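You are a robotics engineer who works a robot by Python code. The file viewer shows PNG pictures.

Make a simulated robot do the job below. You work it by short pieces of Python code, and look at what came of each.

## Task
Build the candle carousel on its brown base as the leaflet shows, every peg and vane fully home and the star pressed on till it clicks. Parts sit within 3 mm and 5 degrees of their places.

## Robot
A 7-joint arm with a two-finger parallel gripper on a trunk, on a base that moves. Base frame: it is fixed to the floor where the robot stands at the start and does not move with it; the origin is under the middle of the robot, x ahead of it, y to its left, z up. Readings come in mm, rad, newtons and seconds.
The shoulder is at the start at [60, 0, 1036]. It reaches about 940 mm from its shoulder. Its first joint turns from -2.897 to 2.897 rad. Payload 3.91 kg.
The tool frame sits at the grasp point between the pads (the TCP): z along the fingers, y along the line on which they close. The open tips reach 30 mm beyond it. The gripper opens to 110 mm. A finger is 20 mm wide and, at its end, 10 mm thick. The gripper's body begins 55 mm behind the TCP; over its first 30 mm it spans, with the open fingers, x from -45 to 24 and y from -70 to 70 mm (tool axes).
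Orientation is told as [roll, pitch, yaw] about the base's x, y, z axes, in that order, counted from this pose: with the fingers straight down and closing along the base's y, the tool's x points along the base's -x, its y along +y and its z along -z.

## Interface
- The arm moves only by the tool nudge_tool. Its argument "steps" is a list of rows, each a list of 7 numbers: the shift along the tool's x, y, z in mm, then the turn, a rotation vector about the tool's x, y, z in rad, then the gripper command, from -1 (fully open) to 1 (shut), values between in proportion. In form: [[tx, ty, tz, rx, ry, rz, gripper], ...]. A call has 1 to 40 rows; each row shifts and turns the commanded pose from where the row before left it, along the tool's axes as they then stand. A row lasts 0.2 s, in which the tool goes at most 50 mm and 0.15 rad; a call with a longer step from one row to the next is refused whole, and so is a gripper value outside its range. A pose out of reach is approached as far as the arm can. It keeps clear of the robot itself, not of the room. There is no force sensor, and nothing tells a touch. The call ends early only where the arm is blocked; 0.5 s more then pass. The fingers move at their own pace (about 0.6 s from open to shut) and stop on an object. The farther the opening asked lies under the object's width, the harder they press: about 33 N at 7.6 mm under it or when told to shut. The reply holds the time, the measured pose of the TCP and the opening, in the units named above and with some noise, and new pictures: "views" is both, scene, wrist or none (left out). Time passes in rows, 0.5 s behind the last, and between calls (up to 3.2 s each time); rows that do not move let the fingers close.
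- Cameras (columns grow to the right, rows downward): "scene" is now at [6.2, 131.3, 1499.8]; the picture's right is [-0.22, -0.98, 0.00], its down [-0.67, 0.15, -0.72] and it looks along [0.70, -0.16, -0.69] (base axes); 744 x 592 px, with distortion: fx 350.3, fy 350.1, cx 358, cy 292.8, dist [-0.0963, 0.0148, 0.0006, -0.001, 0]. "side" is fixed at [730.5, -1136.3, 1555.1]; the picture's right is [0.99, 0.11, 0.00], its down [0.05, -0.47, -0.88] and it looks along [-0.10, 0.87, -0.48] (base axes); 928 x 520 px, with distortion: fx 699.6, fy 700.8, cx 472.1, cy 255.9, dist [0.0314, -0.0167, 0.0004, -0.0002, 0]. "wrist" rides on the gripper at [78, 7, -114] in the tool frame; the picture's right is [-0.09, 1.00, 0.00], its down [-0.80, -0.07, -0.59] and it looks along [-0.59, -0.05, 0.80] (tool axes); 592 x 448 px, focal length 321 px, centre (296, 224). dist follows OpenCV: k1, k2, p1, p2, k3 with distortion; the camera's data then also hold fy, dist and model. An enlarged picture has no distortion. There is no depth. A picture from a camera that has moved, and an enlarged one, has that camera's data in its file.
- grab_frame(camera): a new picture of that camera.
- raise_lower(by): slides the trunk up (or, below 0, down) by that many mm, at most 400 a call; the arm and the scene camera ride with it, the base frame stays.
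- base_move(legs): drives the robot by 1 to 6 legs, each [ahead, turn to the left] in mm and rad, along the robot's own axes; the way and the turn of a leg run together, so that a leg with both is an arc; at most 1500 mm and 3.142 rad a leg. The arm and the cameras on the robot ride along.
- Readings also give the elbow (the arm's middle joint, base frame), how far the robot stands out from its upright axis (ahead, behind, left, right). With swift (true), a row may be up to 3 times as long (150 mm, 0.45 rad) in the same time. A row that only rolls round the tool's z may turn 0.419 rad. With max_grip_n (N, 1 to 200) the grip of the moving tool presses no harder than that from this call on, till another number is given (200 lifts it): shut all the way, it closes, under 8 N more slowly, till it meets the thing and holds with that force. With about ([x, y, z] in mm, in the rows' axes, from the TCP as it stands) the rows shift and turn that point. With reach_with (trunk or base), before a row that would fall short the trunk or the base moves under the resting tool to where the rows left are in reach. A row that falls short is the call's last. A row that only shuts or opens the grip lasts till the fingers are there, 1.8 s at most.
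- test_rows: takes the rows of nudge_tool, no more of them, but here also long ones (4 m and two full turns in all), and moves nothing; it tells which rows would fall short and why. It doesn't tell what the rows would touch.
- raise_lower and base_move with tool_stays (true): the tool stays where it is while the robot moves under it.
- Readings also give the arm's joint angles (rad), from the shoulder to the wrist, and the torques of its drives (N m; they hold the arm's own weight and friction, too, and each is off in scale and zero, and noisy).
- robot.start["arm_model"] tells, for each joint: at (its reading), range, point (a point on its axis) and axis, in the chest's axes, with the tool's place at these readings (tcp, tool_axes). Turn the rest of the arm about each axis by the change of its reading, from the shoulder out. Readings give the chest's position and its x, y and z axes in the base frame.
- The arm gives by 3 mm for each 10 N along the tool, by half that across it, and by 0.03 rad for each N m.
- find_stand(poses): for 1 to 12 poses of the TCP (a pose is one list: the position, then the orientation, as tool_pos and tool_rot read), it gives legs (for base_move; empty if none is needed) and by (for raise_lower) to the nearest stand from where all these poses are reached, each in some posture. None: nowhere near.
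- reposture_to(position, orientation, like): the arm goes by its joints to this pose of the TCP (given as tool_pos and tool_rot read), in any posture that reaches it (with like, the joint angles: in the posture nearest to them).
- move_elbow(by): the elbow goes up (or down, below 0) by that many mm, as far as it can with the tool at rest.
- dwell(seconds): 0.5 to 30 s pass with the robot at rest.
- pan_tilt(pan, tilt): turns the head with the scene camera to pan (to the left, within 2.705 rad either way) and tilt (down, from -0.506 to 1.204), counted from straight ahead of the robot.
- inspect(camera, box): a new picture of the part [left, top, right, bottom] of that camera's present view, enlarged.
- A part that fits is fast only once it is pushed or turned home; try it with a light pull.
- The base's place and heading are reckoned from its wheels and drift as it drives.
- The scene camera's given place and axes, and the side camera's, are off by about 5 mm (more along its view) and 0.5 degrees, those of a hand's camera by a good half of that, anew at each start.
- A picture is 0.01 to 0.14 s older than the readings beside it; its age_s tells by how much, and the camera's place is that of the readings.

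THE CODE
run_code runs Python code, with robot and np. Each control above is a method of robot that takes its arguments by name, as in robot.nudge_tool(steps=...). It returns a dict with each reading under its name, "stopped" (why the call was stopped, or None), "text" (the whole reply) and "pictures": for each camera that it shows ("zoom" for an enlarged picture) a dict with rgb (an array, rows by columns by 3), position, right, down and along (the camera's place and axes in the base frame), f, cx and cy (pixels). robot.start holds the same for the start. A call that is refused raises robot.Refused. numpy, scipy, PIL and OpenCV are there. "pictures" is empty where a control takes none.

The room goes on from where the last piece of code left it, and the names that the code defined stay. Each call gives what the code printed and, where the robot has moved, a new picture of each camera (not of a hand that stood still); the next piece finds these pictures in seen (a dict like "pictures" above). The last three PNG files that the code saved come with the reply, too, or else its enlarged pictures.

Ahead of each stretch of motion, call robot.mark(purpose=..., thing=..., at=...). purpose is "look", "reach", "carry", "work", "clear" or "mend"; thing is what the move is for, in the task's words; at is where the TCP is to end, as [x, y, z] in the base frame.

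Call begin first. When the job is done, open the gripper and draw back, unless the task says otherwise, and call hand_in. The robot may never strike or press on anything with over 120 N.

Request:
begin()

```text
The code runs in /workdir/runs/start0.
time: 0.0
tool_pos: [256.8, -238.6, 1065.2]
tool_rot: [-0.001, -0.001, 0.001]
gripper_width: 110.1
joint angles: [0.37, -0.143, -0.466, 2.239, -0.075, 1.03, -0.792]
joint torques: [-0.35, -7.36, 0.74, -9.01, 0.04, -0.07, 0.05]
elbow: [38.2, -6.8, 1415.7]
trunk travel left (down, up): [-481.0, 129.0]
robot x, y, heading: [-0.8, 1.7, 0.003]
stands out: [314.0, 250.0, 258.0, 308.0]
chest position: [-0.2, -0.3, 1036.8]
chest axes: [[1.0, 0.0, 0.0], [0.0, 1.0, 0.0], [0.0, 0.0, 1.0]]
head pan, tilt: [-0.222, 0.764]
at 0 s; pictures: scene, wrist, side
```

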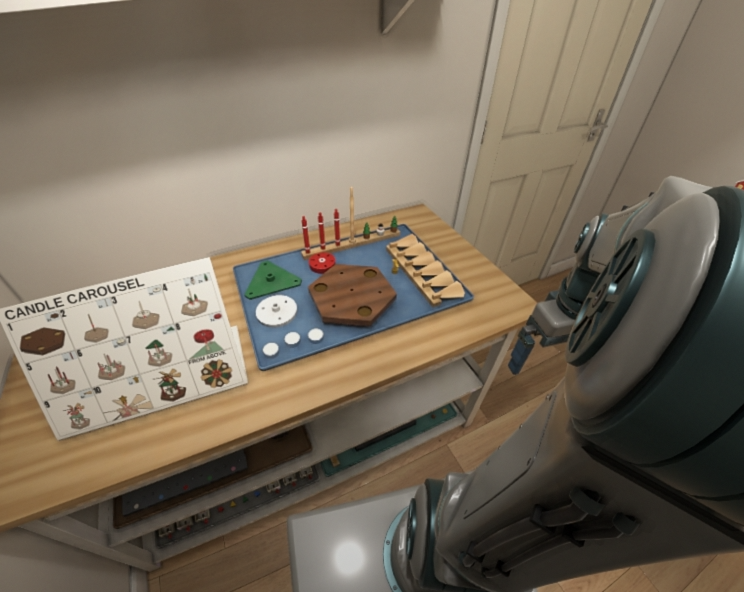

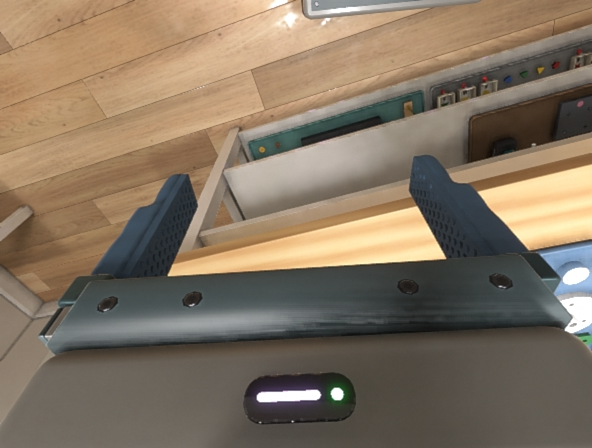

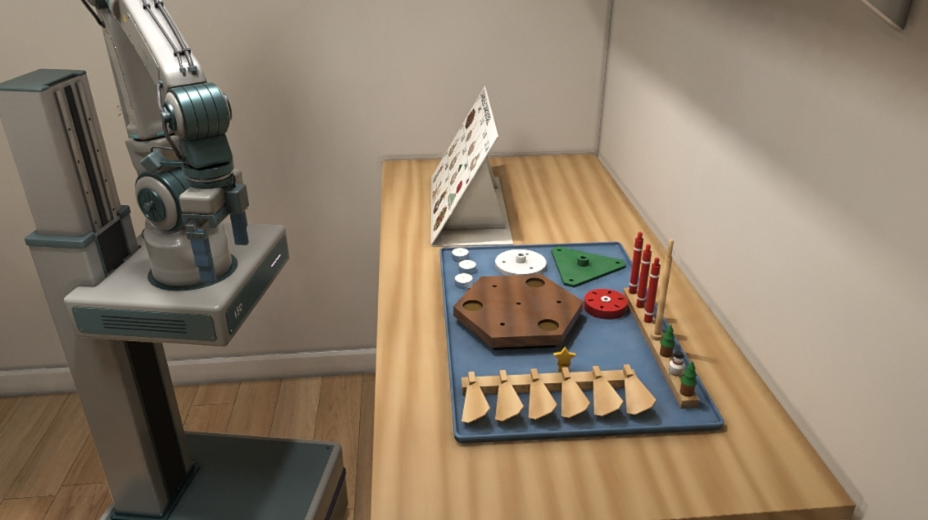

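```python
from PIL import Image
print(robot.start.keys())
print(robot.start['arm_model'])
def save(p,name,scale=1):
    im=Image.fromarray(p['rgb'])
    if scale!=1: im=im.resize((int(im.width*scale),int(im.height*scale)),Image.LANCZOS)
    im.save(name)
r=robot.inspect(camera='scene',box=[0,250,255,445])
print(r['text'])
z=r['pictures']['zoom']; print({k:v for k,v in z.items() if k!='rgb'}, z['rgb'].shape)
save(z,'leaf.png')
for k,p in robot.start['pictures'].items(): print(k,{a:v for a,v in p.items() if a!='rgb'})
```

```text
dict_keys(['stopped', 'text', 'time', 'tool_pos', 'tool_rot', 'gripper_width', 'joint angles', 'joint torques', 'elbow', 'trunk travel left (down, up)', 'robot x, y, heading', 'stands out', 'chest position', 'chest axes', 'head pan, tilt', 'pictures', 'arm_model'])
{'at': [0.37036, -0.14259, -0.4653, 2.23996, -0.07435, 1.03027, -0.79325], 'range': [[-2.86234, 2.86234], [-1.46608, 2.05949], [-2.56563, 2.56563], [0.03491, 2.56563], [-2.86234, 2.86234], [-2.00713, 2.00713], [-3.00197, 3.00197]], 'point': [[60.0, 0.0, -159.9], [60.0, 0.0, 0.1], [44.9, 5.8, 112.9], [34.7, -8.4, 381.0], [113.7, -92.6, 355.7], [256.9, -238.0, 233.3], [256.9, -238.0, 163.3]], 'axis': [[0.0, 0.0, -1.0], [0.3619, 0.9322, 0.0], [-0.1325, 0.0514, 0.9898], [0.7375, 0.6724, 0.0638], [0.6016, -0.611, -0.5145], [0.7126, 0.7016, 0.0001], [0.0001, 0.0, -1.0]], 'slides': [False, False, False, False, False, False, False], 'tcp': [256.9, -238.0, 28.3], 'tool_axes': [[-1.0, 0.0, -0.0001], [0.0, 1.0, 0.0], [0.0001, 0.0, -1.0]]}
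2.49 times; it has an f, cx and cy of its own
{'position': array([   6.2,  131.3, 1499.8]), 'right': array([-0.2204, -0.9754,  0.    ]), 'down': array([-0.6748,  0.1525, -0.722 ]), 'along': array([ 0.7043, -0.1592, -0.6918]), 'f': 873.8, 'cx': 1003.1, 'cy': 141.2, 'age_s': 0.025} (590, 744, 3)
scene {'position': array([   6.2,  131.3, 1499.8]), 'right': array([-0.2204, -0.9754,  0.    ]), 'down': array([-0.6748,  0.1525, -0.722 ]), 'along': array([ 0.7043, -0.1592, -0.6918]), 'f': 350.3, 'cx': 358.0, 'cy': 292.8, 'fy': 350.1, 'dist': array([-0.0963,  0.0148,  0.0006, -0.001 ,  0.    ]), 'model': 'radial', 'age_s': 0.025}
wrist {'position': array([ 179. , -230.4, 1178.7]), 'right': array([ 8.89e-02,  9.96e-01, -7.00e-04]), 'down': array([ 0.8011, -0.0711,  0.5942]), 'along': array([ 0.5919, -0.0533, -0.8043]), 'f': 320.6, 'cx': 296.0, 'cy': 224.0, 'age_s': 0.024}
side {'position': array([  730.5, -1136.3,  1555.1]), 'right': array([0.994 , 0.1092, 0.    ]), 'down': array([ 0.052 , -0.4733, -0.8794]), 'along': array([-0.096 ,  0.8741, -0.4762]), 'f': 699.6, 'cx': 472.1, 'cy': 255.9, 'fy': 700.8, 'dist': array([ 0.0314, -0.0167,  0.0004, -0.0002,  0.    ]), 'model': 'radial', 'age_s': 0.028}
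at 0 s; pictures: leaf.png
```

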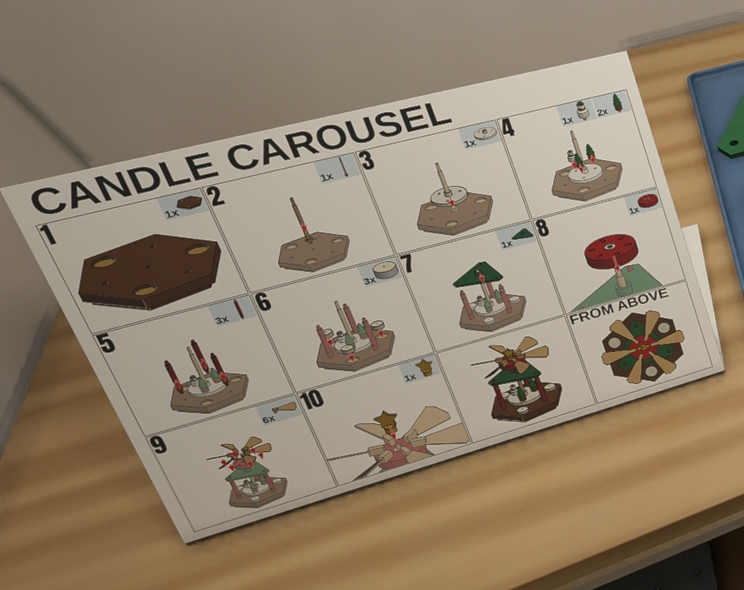

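```python
def zoom(cam,box,name=None,scale=1):
    r=robot.inspect(camera=cam,box=box)
    z=r['pictures']['zoom']
    if name: save(z,name,scale)
    return z
a=zoom('scene',[10,295,130,390],'l1.png',1.4)
a=zoom('scene',[115,268,235,363],'l2.png',1.4)
a=zoom('scene',[40,350,160,445],'l3.png',1.4)
```

```text
at 0 s; pictures: l1.png, l2.png, l3.png
```

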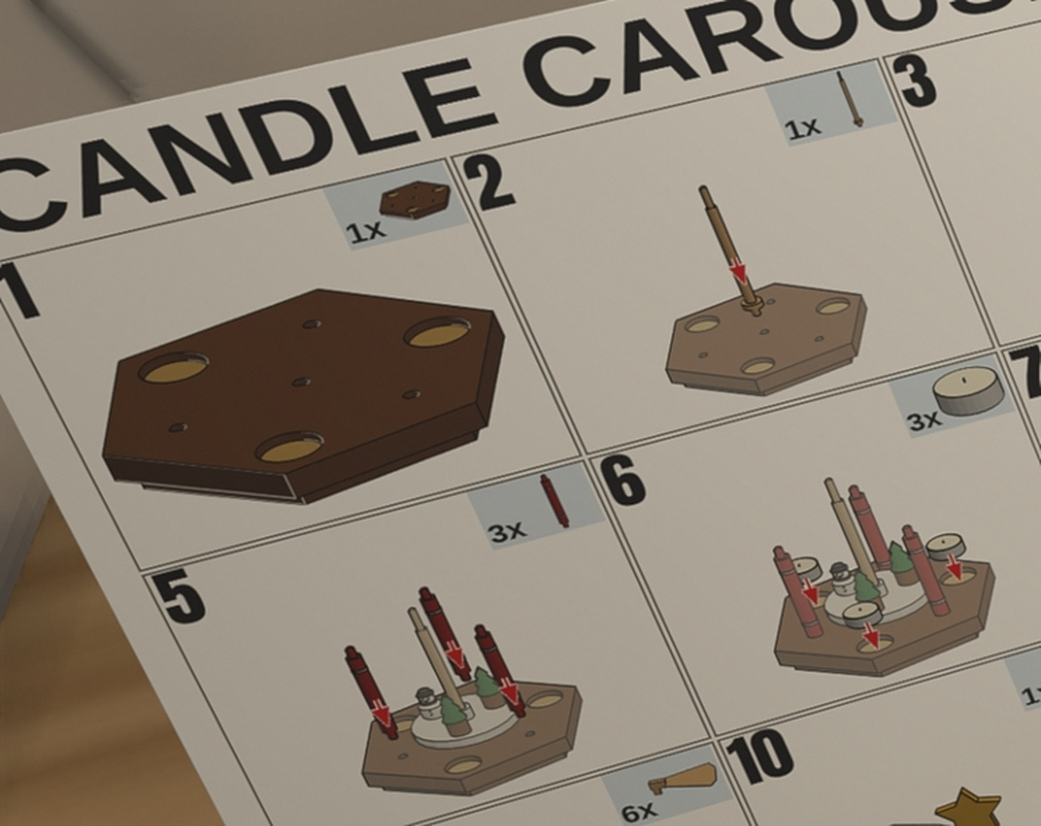

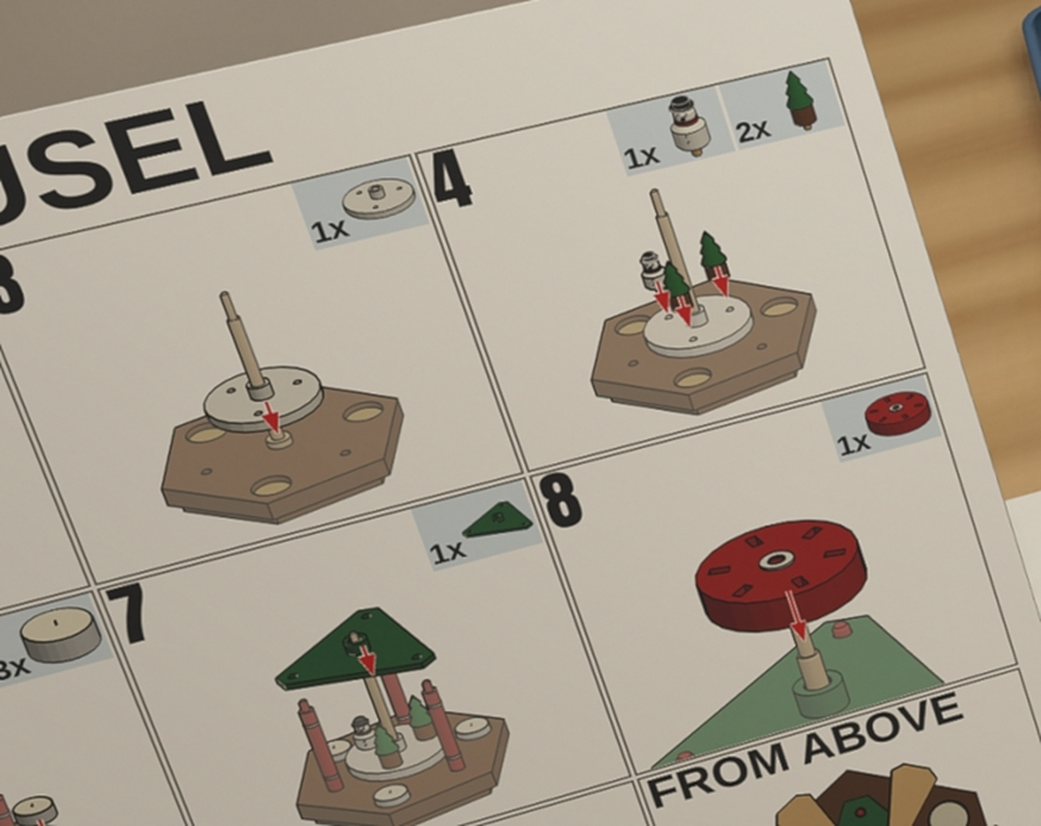

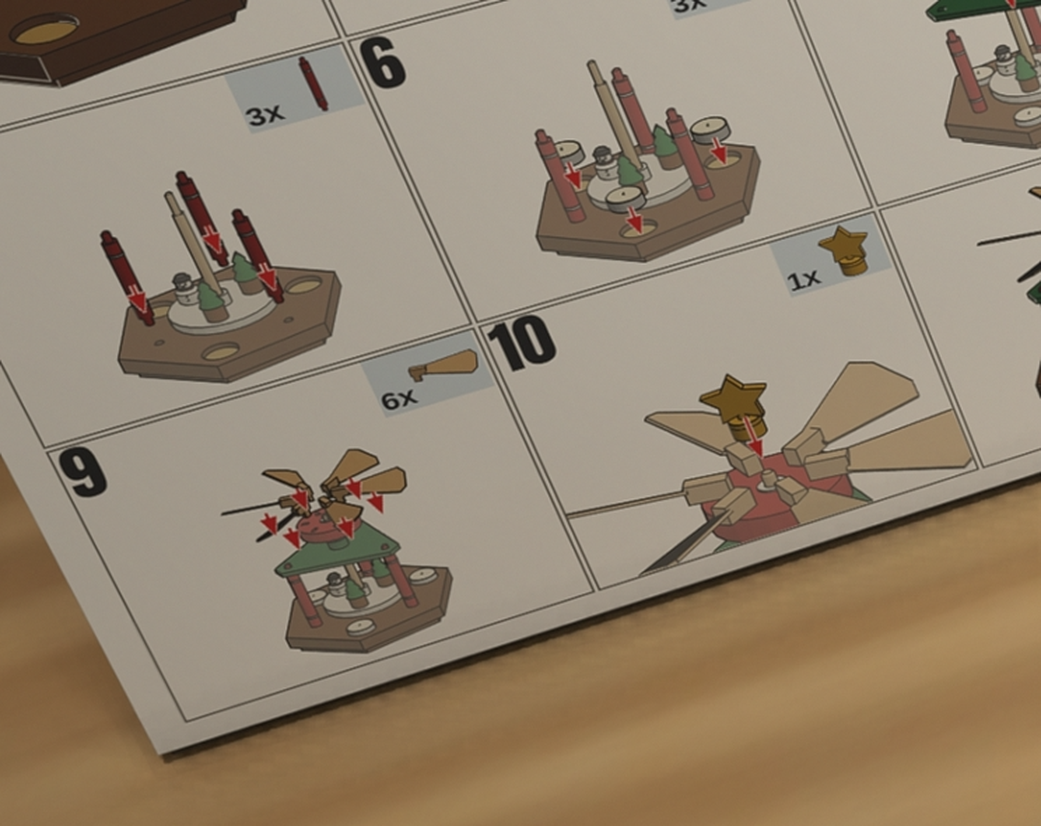

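```python
a=zoom('scene',[135,322,255,417],'l4.png',1.4)
a=zoom('scene',[225,175,485,380],'m1.png',1.6)
a=zoom('side',[425,220,745,450],'m2.png',1.4)
```

```text
at 0 s; pictures: l4.png, m1.png, m2.png
```

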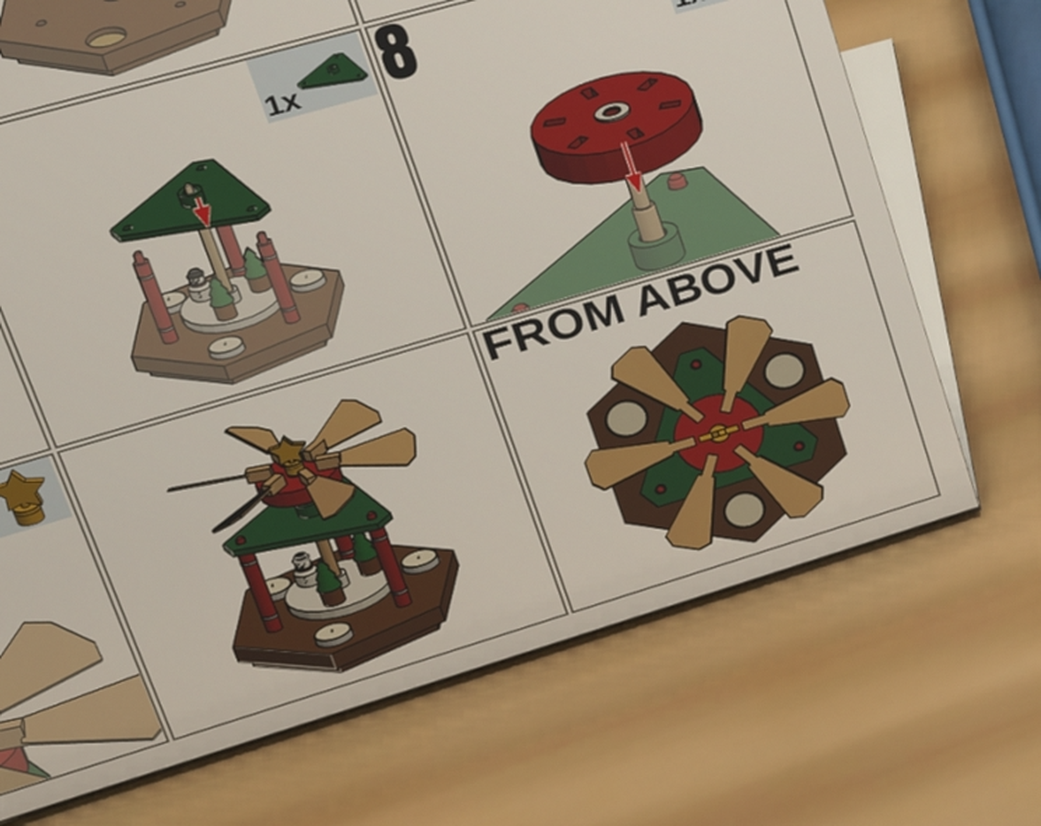

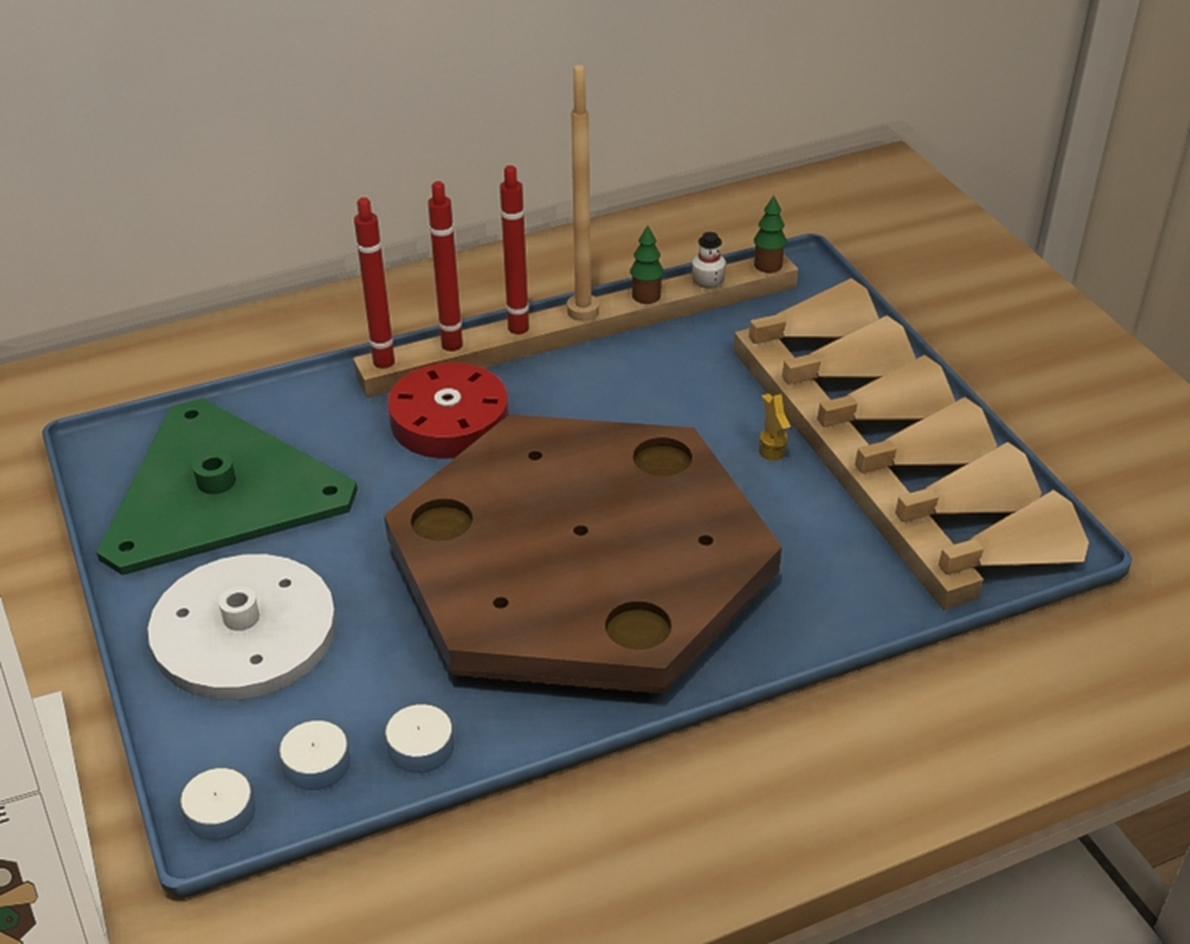

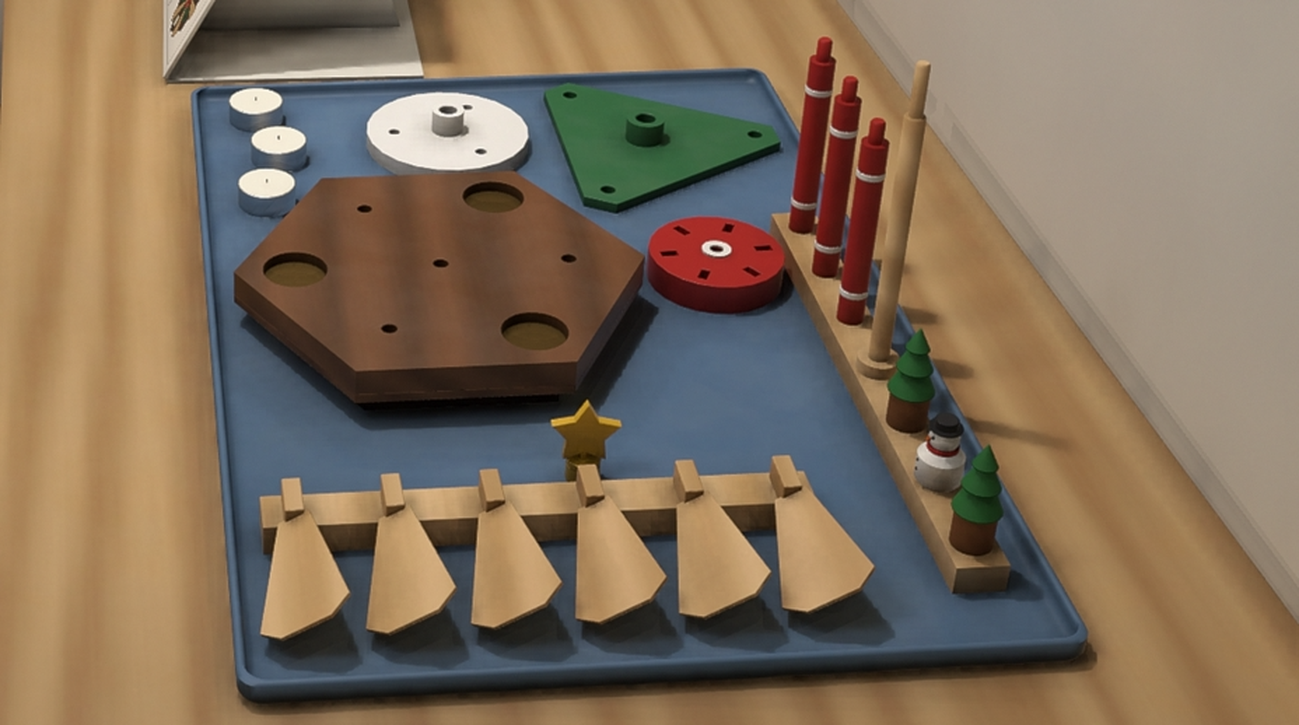

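```python
Z={}
Z['s_base']=zoom('scene',[292,240,416,338],'a.png',1.5)
Z['s_rack']=zoom('scene',[290,175,414,273],'b.png',1.5)
Z['s_vane']=zoom('scene',[365,222,489,320],'c.png',1.5)
for k in Z: print(k,Z[k]['f'],Z[k]['cx'],Z[k]['cy'],Z[k]['rgb'].shape)
```

```text
s_base 2091.9 395.9 317.9 (590, 744, 3)
s_rack 2070.2 407.6 706.9 (590, 744, 3)
s_vane 2059.2 -41.4 426.1 (590, 744, 3)
at 0 s; pictures: a.png, b.png, c.png
```

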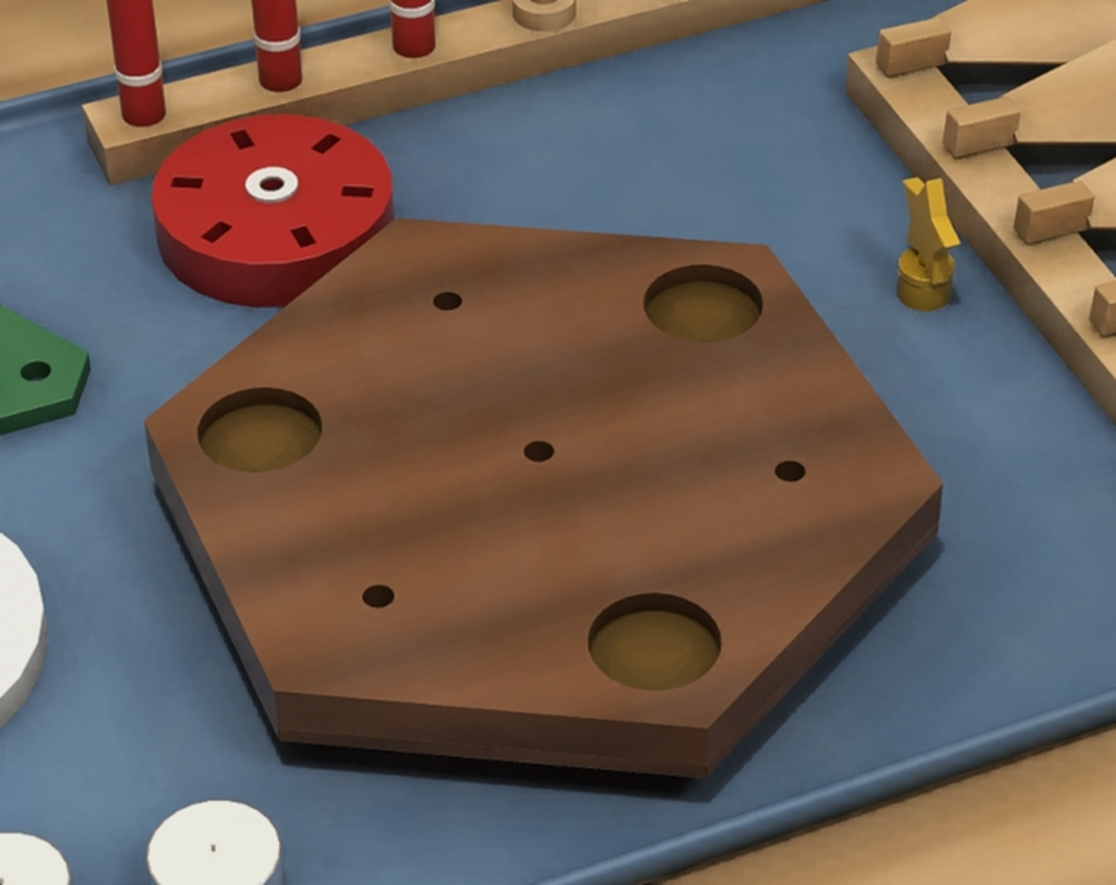

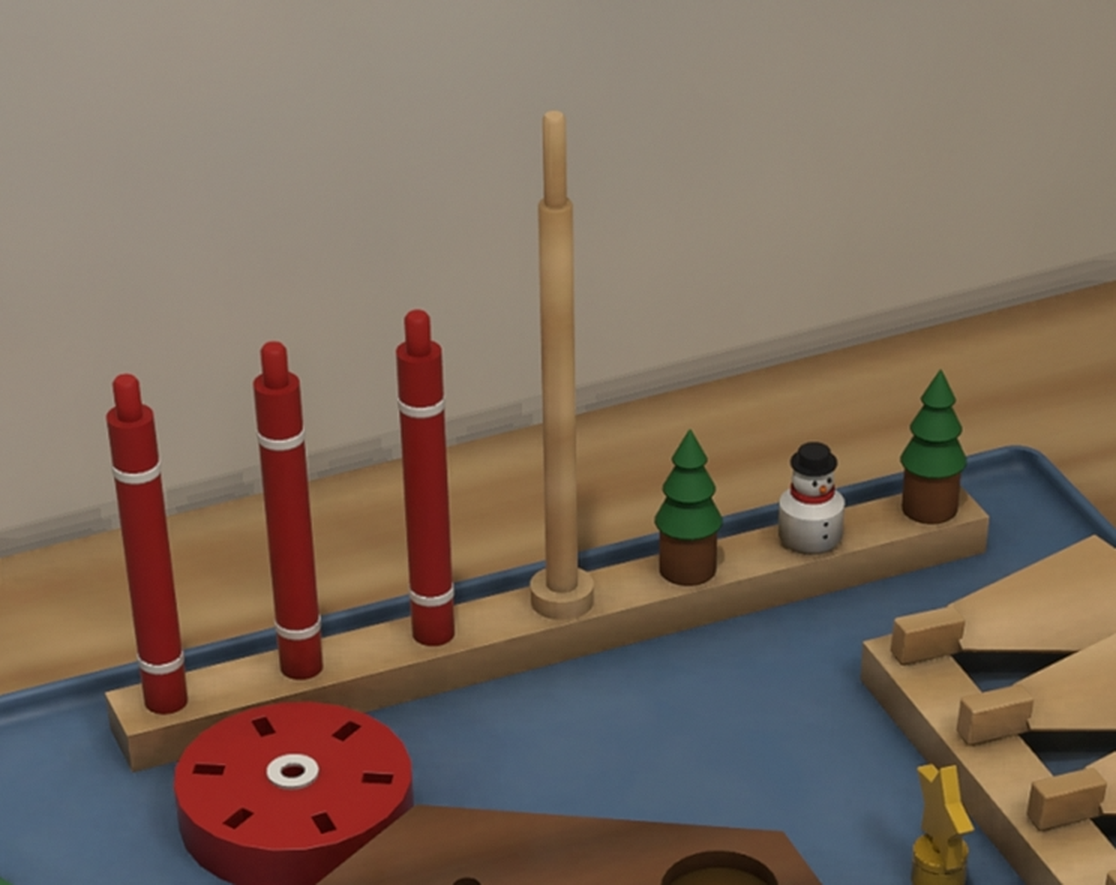

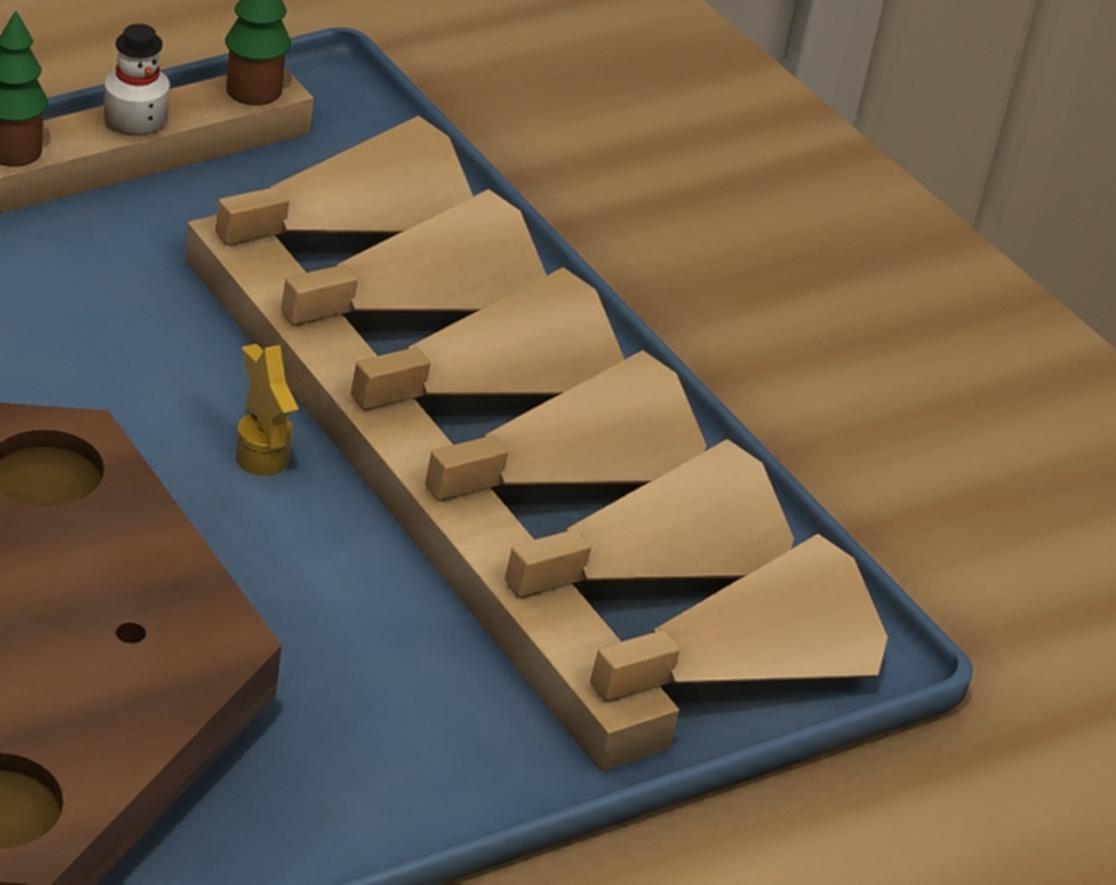

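```python
Z['d_base']=zoom('side',[445,265,600,352],'a.png',1.5)
Z['d_rack']=zoom('side',[580,225,735,312],'b.png',1.5)
Z['d_rack2']=zoom('side',[580,315,735,412],'c.png',1.5)
for k in Z: print(k,Z[k]['f'],Z[k]['cx'],Z[k]['cy'],Z[k]['rgb'].shape)
```

```text
s_base 2091.9 395.9 317.9 (590, 744, 3)
s_rack 2070.2 407.6 706.9 (590, 744, 3)
s_vane 2059.2 -41.4 426.1 (590, 744, 3)
d_base 4178.2 163.4 -54.3 (518, 928, 3)
d_rack 4182.1 -641.1 184.1 (518, 928, 3)
d_rack2 3747.7 -525.6 -314.5 (518, 928, 3)
at 0 s; pictures: a.png, b.png, c.png
```

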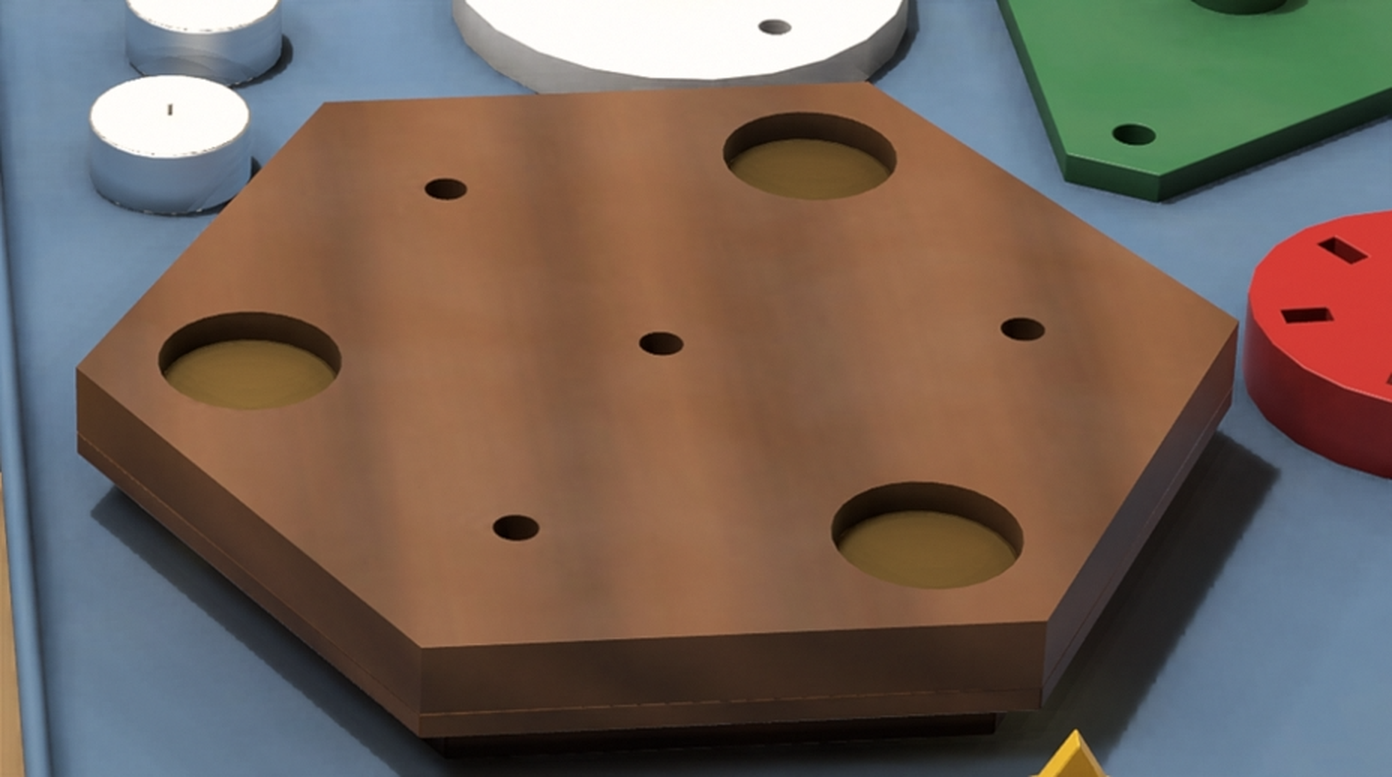

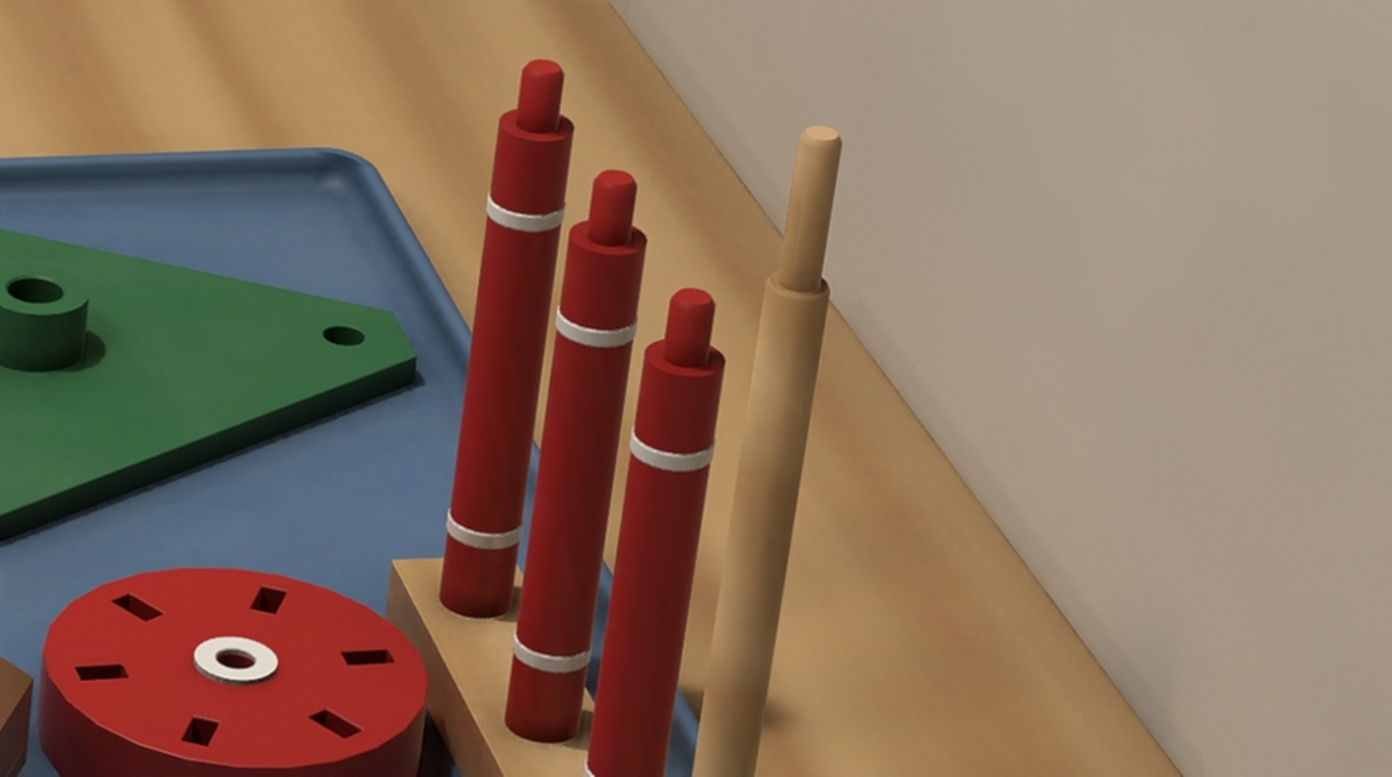

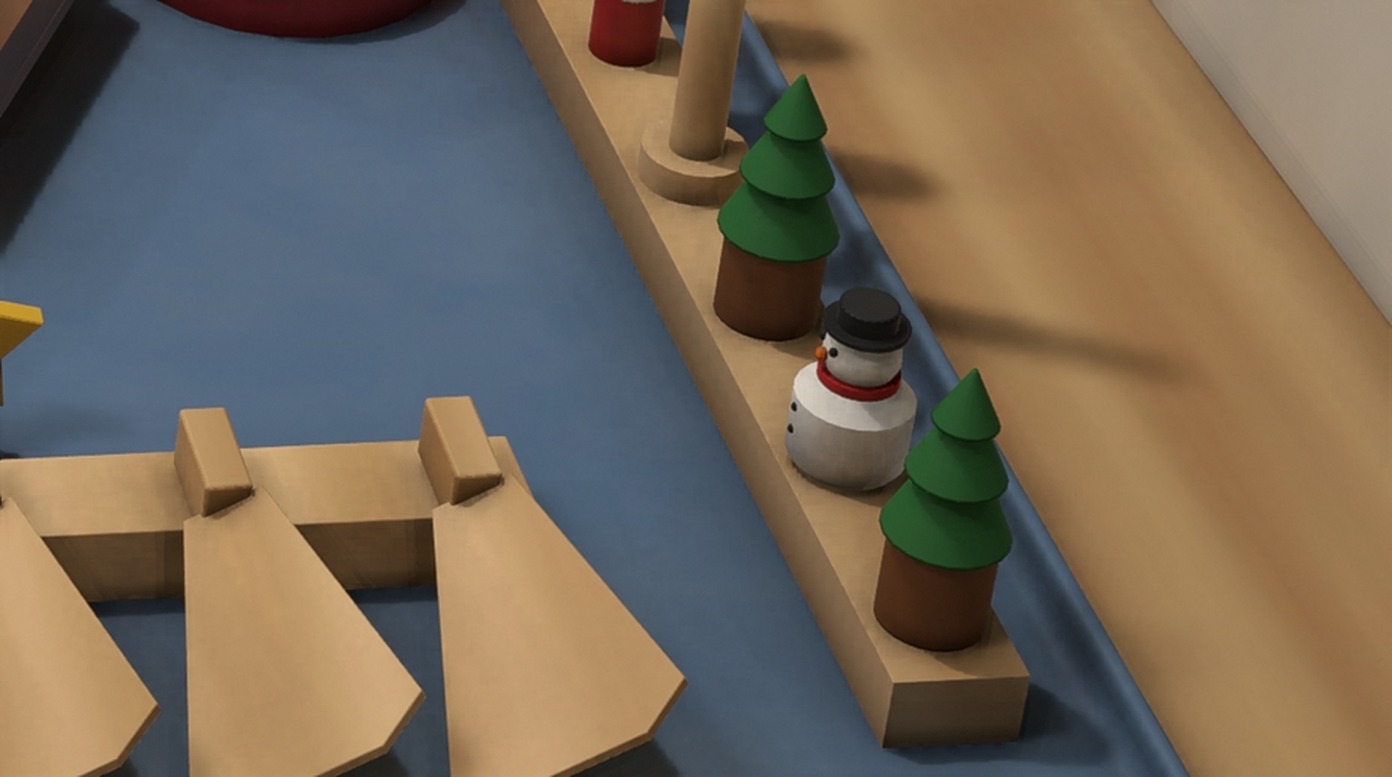

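```python
Z['s_left']=zoom('scene',[230,250,354,348],'a.png',1.5)
Z['d_left']=zoom('side',[485,225,640,312],'b.png',1.5)
Z['d_vane']=zoom('side',[450,340,605,427],'c.png',1.5)
Z['s_cand']=zoom('scene',[230,285,354,383])
Z['d_cand']=zoom('side',[425,225,580,312])
Z['d_vane2']=zoom('side',[530,340,685,427])
```

```text
at 0 s; pictures: a.png, b.png, c.png
```

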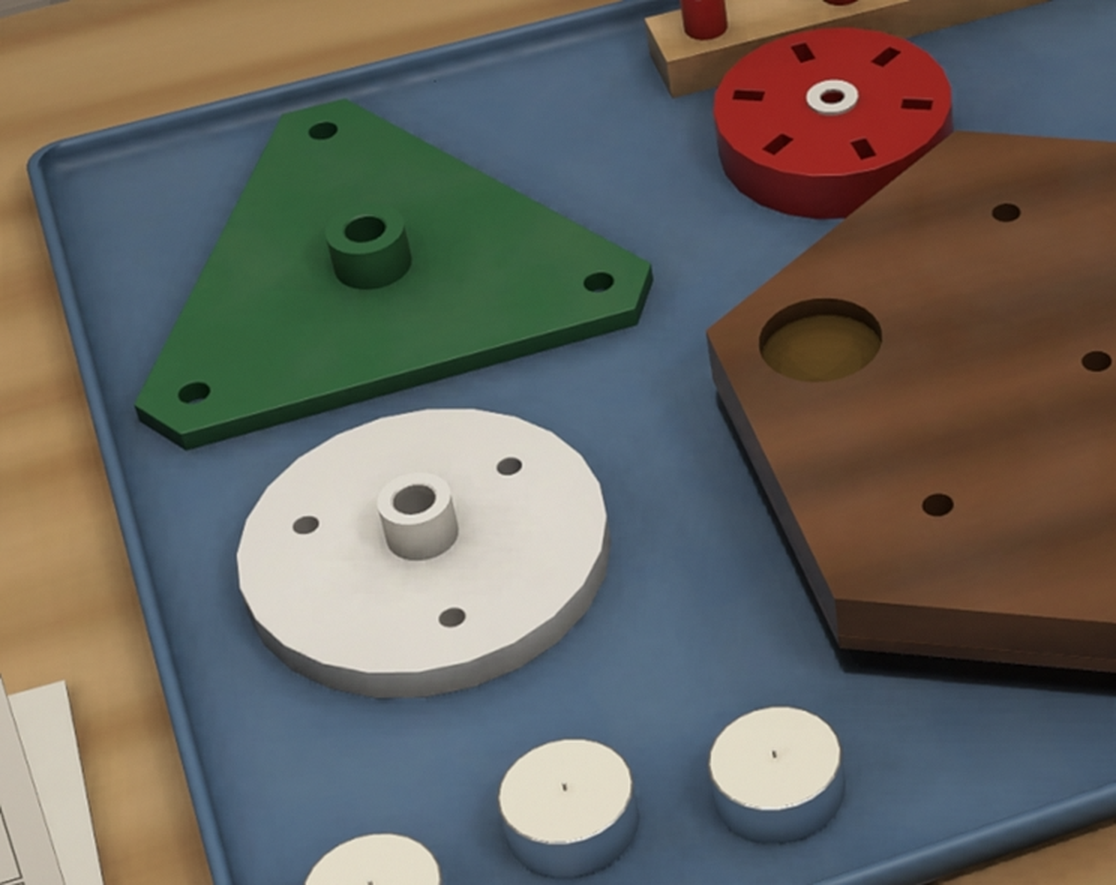

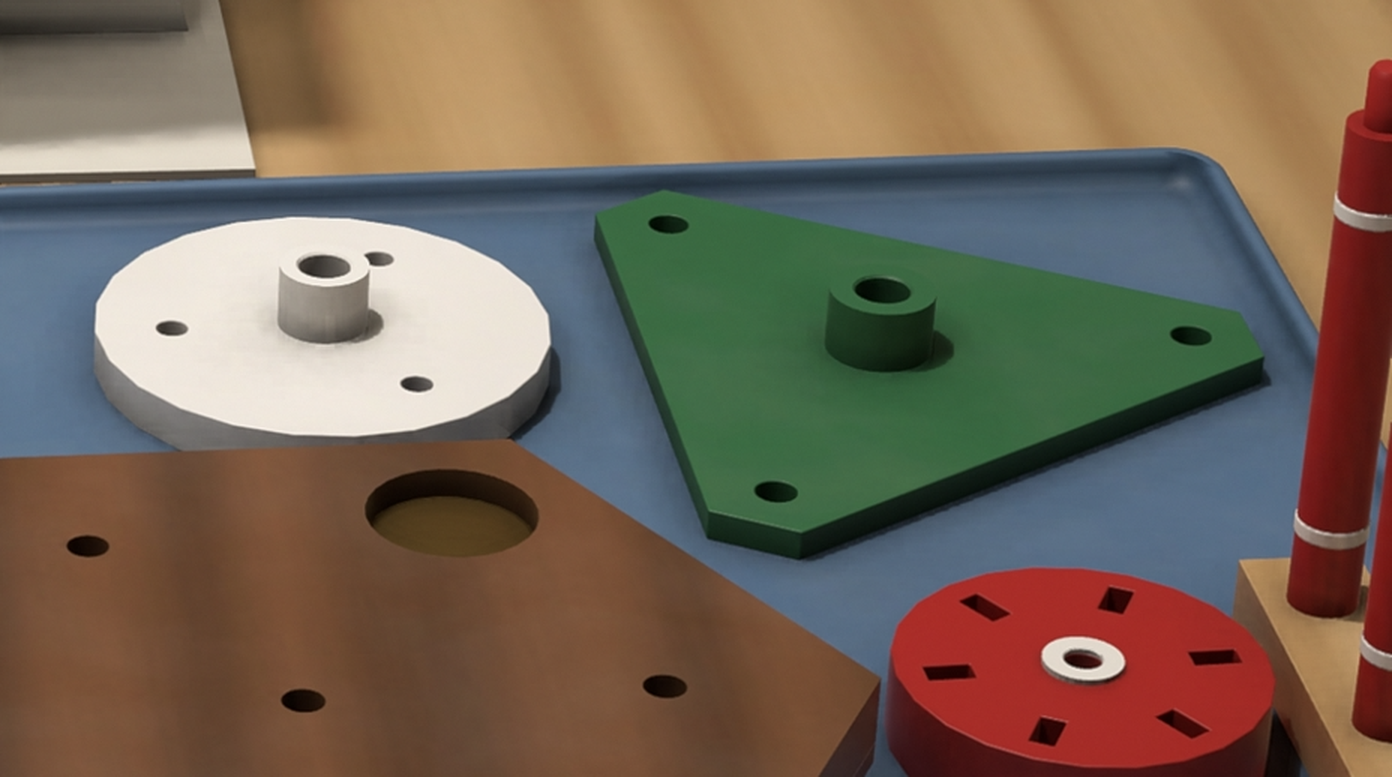

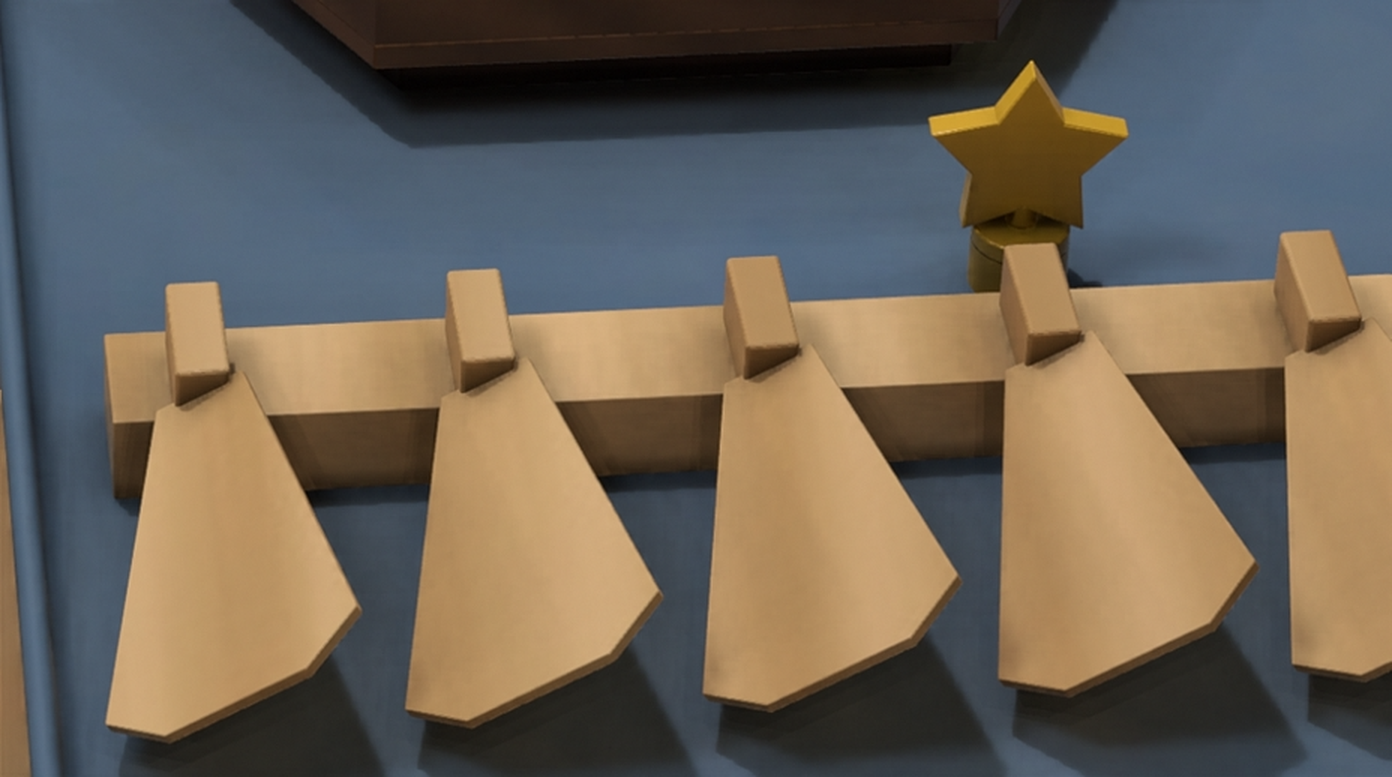

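```python
import cv2
from scipy.spatial.transform import Rotation as Rot
from scipy.optimize import least_squares
np.set_printoptions(precision=2,suppress=True,linewidth=150)
def camR(p):
    M=np.array([p['right'],p['down'],p['along']]).T
    u,s,vt=np.linalg.svd(M); return u@vt
def ray0(p,u,v):
    d=camR(p)@np.array([(u-p['cx'])/p['f'],(v-p['cy'])/p['f'],1.0])
    return np.array(p['position'],float),d/np.linalg.norm(d)
def tri(rays):
    A=np.zeros((3,3));b=np.zeros(3)
    for o,d in rays:
        M=np.eye(3)-np.outer(d,d);A+=M;b+=M@o
    X=np.linalg.solve(A,b)
    return X,[np.linalg.norm(np.cross(X-o,d)) for o,d in rays]
OBS={
'c0':[('s_base',538.5,451),('d_base',661,343)],
'hA':[('s_base',447,300.5),('d_base',1022.5,328.5)],
'hB':[('s_base',790,470.5),('d_base',516,527.5)],
'hC':[('s_base',378,595.5),('d_base',446,188)],
'w1':[('s_base',703,303),('d_base',927.5,535)],
'w2':[('s_base',260,429.5),('d_base',810,156)],
'w3':[('s_base',654.5,641),('d_base',250,360)],
'k1':[('s_base',400,219),('d_base',1239,321)],
'k2':[('s_base',768,245),('d_base',1046,621)],
'k3':[('s_base',942,485),('d_base',421,648)],
'k4':[('s_base',709,727),('d_base',77,369)],
'k5':[('s_base',276,690),('d_base',325,102)],
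'k6':[('s_base',145,424),('d_base',868,82)],
'hub':[('s_base',271.5,184),('d_rack',235.5,658.5)],
'sl0':[('s_base',242,139),('d_rack',368,657)],
'sl1':[('s_base',326,143.5),('d_rack',335,723)],
'sl2':[('s_base',357,191),('d_rack',200,731)],
'sl3':[('s_base',303,236.5),('d_rack',102,672)],
'sl4':[('s_base',216,232),('d_rack',137,606.5)],
'sl5':[('s_base',187,183),('d_rack',268,600)],
'p1top':[('s_rack',126,380),('d_rack',542.5,66)],
'p2top':[('s_rack',273.5,347),('d_rack',614.5,176.5)],
'p3top':[('s_rack',417,315.5),('d_rack',692,295.5)],
'shtop':[('s_rack',554,116),('d_rack',820.5,133)],
'p1sh':[('s_rack',130,415),('d_rack',537,124)],
'p2sh':[('s_rack',276.5,382),('d_rack',608,235)],
'p3sh':[('s_rack',419,350),('d_rack',685,357)],
'shsh':[('s_rack',555.5,205),('d_rack',798,286)],
't1top':[('s_rack',689.5,429),('d_rack2',803.5,73)],
't2top':[('s_rack',940,369),('d_rack2',975.5,367)],
'sntop':[('s_rack',814.5,452),('d_rack2',870,305)],
'rk1':[('s_rack',988,514),('d_rack2',891,683)],
'rk1b':[('s_rack',985,551),('d_rack2',884,747)],
'rk2':[('s_rack',107,692),('d_rack',460,558)],
'rk3':[('s_rack',131,737),('d_rack',392,560)],
'pl':[('s_left',414,498.5),('d_left',324.5,266)],
'pl1':[('s_left',509,466),('d_left',416.5,383.5)],
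'pl2':[('s_left',452,617),('d_left',172,328)],
'pl3':[('s_left',305.5,524.5),('d_left',378,258.5)],
'rf':[('s_left',365,229),('d_left',882,290)],
'rfA':[('s_left',322.5,130.5),('d_left',1190.5,336)],
'rfB':[('s_left',598.5,281.5),('d_left',776,491.5)],
'rfC':[('s_left',194,392),('d_left',668.5,224)],
'ca3':[('s_left',774.5,757),('d_base',170.5,114)],
'vrk':[('s_vane',608,735),('d_vane',105,335)],
'vrk2':[('s_vane',678,710),('d_vane',113,423)],
'vrk2b':[('s_vane',672,744),('d_vane',115,498)],
'v1tip':[('s_vane',879,675),('d_vane',106,724)],
'v1tip2':[('s_vane',819,534),('d_vane',360,604)],
}
P0={}
for k,ob in OBS.items():
    X,e=tri([ray0(Z[n],u/1.5,v/1.5) for n,u,v in ob]); P0[k]=X
    print(k,X,np.round(e[0],2))
```

```text
c0 [694.12  -5.89 840.7 ] 1.56
hA [770.41   8.17 840.56] 1.74
hB [668.51 -78.8  840.76] 1.44
hC [643.64  52.71 841.04] 1.39
w1 [751.3  -72.25 840.29] 1.78
w2 [723.17  76.01 840.36] 1.72
w3 [608.14 -21.89 840.85] 1.3
k1 [816.03  15.71 840.29] 2.36
k2 [ 775.02 -100.31  840.37] 1.83
k3 [ 652.81 -122.23  840.21] 1.5
k4 [572.33 -29.1  840.88] 1.08
k5 [613.26  87.38 841.09] 1.44
k6 [734.94 110.58 839.83] 2.34
hub [862.27  52.9  825.65] 2.19
sl0 [891.51  59.07 824.2 ] 2.18
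sl1 [882.31  30.74 824.35] 2.22
sl2 [853.3   24.56 824.39] 2.03
sl3 [833.23  46.53 824.27] 2.08
sl4 [842.06  74.96 824.33] 2.08
sl5 [871.19  81.12 824.12] 2.18
p1top [917.64  90.96 954.15] 2.65
p2top [927.24  40.45 954.27] 2.63
p3top [936.9  -10.06 954.21] 2.69
shtop [ 946.79  -60.59 1016.66] 2.86
p1sh [918.08  91.02 940.37] 2.52
p2sh [927.51  40.43 940.64] 2.61
p3sh [937.26 -10.28 940.47] 2.53
shsh [946.89 -60.69 984.2 ] 2.78
t1top [ 956.49 -111.5   883.04] 2.53
t2top [ 975.76 -212.9   883.13] 2.55
sntop [ 965.89 -162.39  860.29] 2.68
rk1 [ 965.42 -234.16  821.41] 1.75
rk1b [ 965.95 -234.23  804.55] 2.4
rk2 [918.07 109.86 824.19] 1.4
rk3 [900.32 105.62 821.23] 2.75
pl [688.93 204.28 832.51] 1.5
pl1 [712.76 176.53 816.8 ] 1.55
pl2 [652.74 197.57 816.98] 1.38
pl3 [701.06 238.77 816.83] 1.52
rf [823.32 214.08 828.15] 1.9
rfA [899.6  228.34 812.15] 1.9
rfB [797.86 141.42 812.55] 1.75
rfC [772.96 272.57 812.68] 1.66
ca3 [575.   111.97 821.44] 1.28
vrk [ 610.66 -215.67  822.2 ] 1.31
vrk2 [ 615.48 -240.8   822.46] 0.99
vrk2b [ 616.06 -242.04  806.29] 0.79
v1tip [ 622.79 -312.82  815.33] 1.24
v1tip2 [ 665.47 -306.19  839.86] 1.76
at 0 s; pictures: none, as the robot has not moved
```

```python
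Z['d_grip']=zoom('side',[110,120,330,290],'a.png',1.5)
Z['s_grip']=zoom('scene',[490,260,640,380],'b.png',1.3)
S0=robot.start['pictures']
def rayD(p,u,v):
    K=np.array([[p['f'],0,p['cx']],[0,p.get('fy',p['f']),p['cy']],[0,0,1]])
    d=p.get('dist',np.zeros(5))
    x,y=cv2.undistortPoints(np.array([[[u,v]]],float),K,np.array(d,float))[0,0]
    dd=camR(p)@np.array([x,y,1]);return np.array(p['position'],float),dd/np.linalg.norm(dd)
def onz(ray,z):
    o,d=ray;return o+d*(z-o[2])/d[2]
for uv in [(383,159),(378,300),(371,505),(598,154),(853,510)]:
    print('table side',onz(rayD(S0['side'],*uv),801))
for uv in [(535,302),(250,445),(10,522),(422,204)]:
    print('table scene',onz(rayD(S0['scene'],*uv),801))
for uv in [(289,517),(296,590)]:
    print('platform',onz(rayD(S0['scene'],*uv),860))
for uv in [(245,385),(57,439)]:
    print('leaflet',onz(rayD(S0['scene'],*uv),801))
print(tri([rayD(S0['scene'],210,258),rayD(S0['side'],498,135)]))
for z in (200,250,300):print('base',onz(rayD(S0['side'],340,443),z))
Z['d_all']=zoom('side',[0,0,460,520],'c.png',1.5)
```

```text
table side [242.23 831.6  801.  ]
table side [409.34  40.96 801.  ]
table side [ 519.21 -474.46  801.  ]
table side [892.96 946.53 801.  ]
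table side [1167.19 -409.29  801.  ]
table scene [ 568.04 -518.51  801.  ]
table scene [332.04 281.14 801.  ]
table scene [262.   732.42 801.  ]
table scene [1159.75 -390.47  801.  ]
platform [168.8  209.13 860.  ]
platform [ 67.64 209.44 860.  ]
leaflet [476.83 290.12 801.  ]
leaflet [419.39 695.99 801.  ]
(array([ 625.69,  306.76, 1063.04]), [np.float64(4.394402125876951), np.float64(4.394402125876771)])
base [216.76 252.28 200.  ]
base [235.71 201.05 250.  ]
base [254.67 149.81 300.  ]
at 0 s; pictures: a.png, b.png, c.png
```

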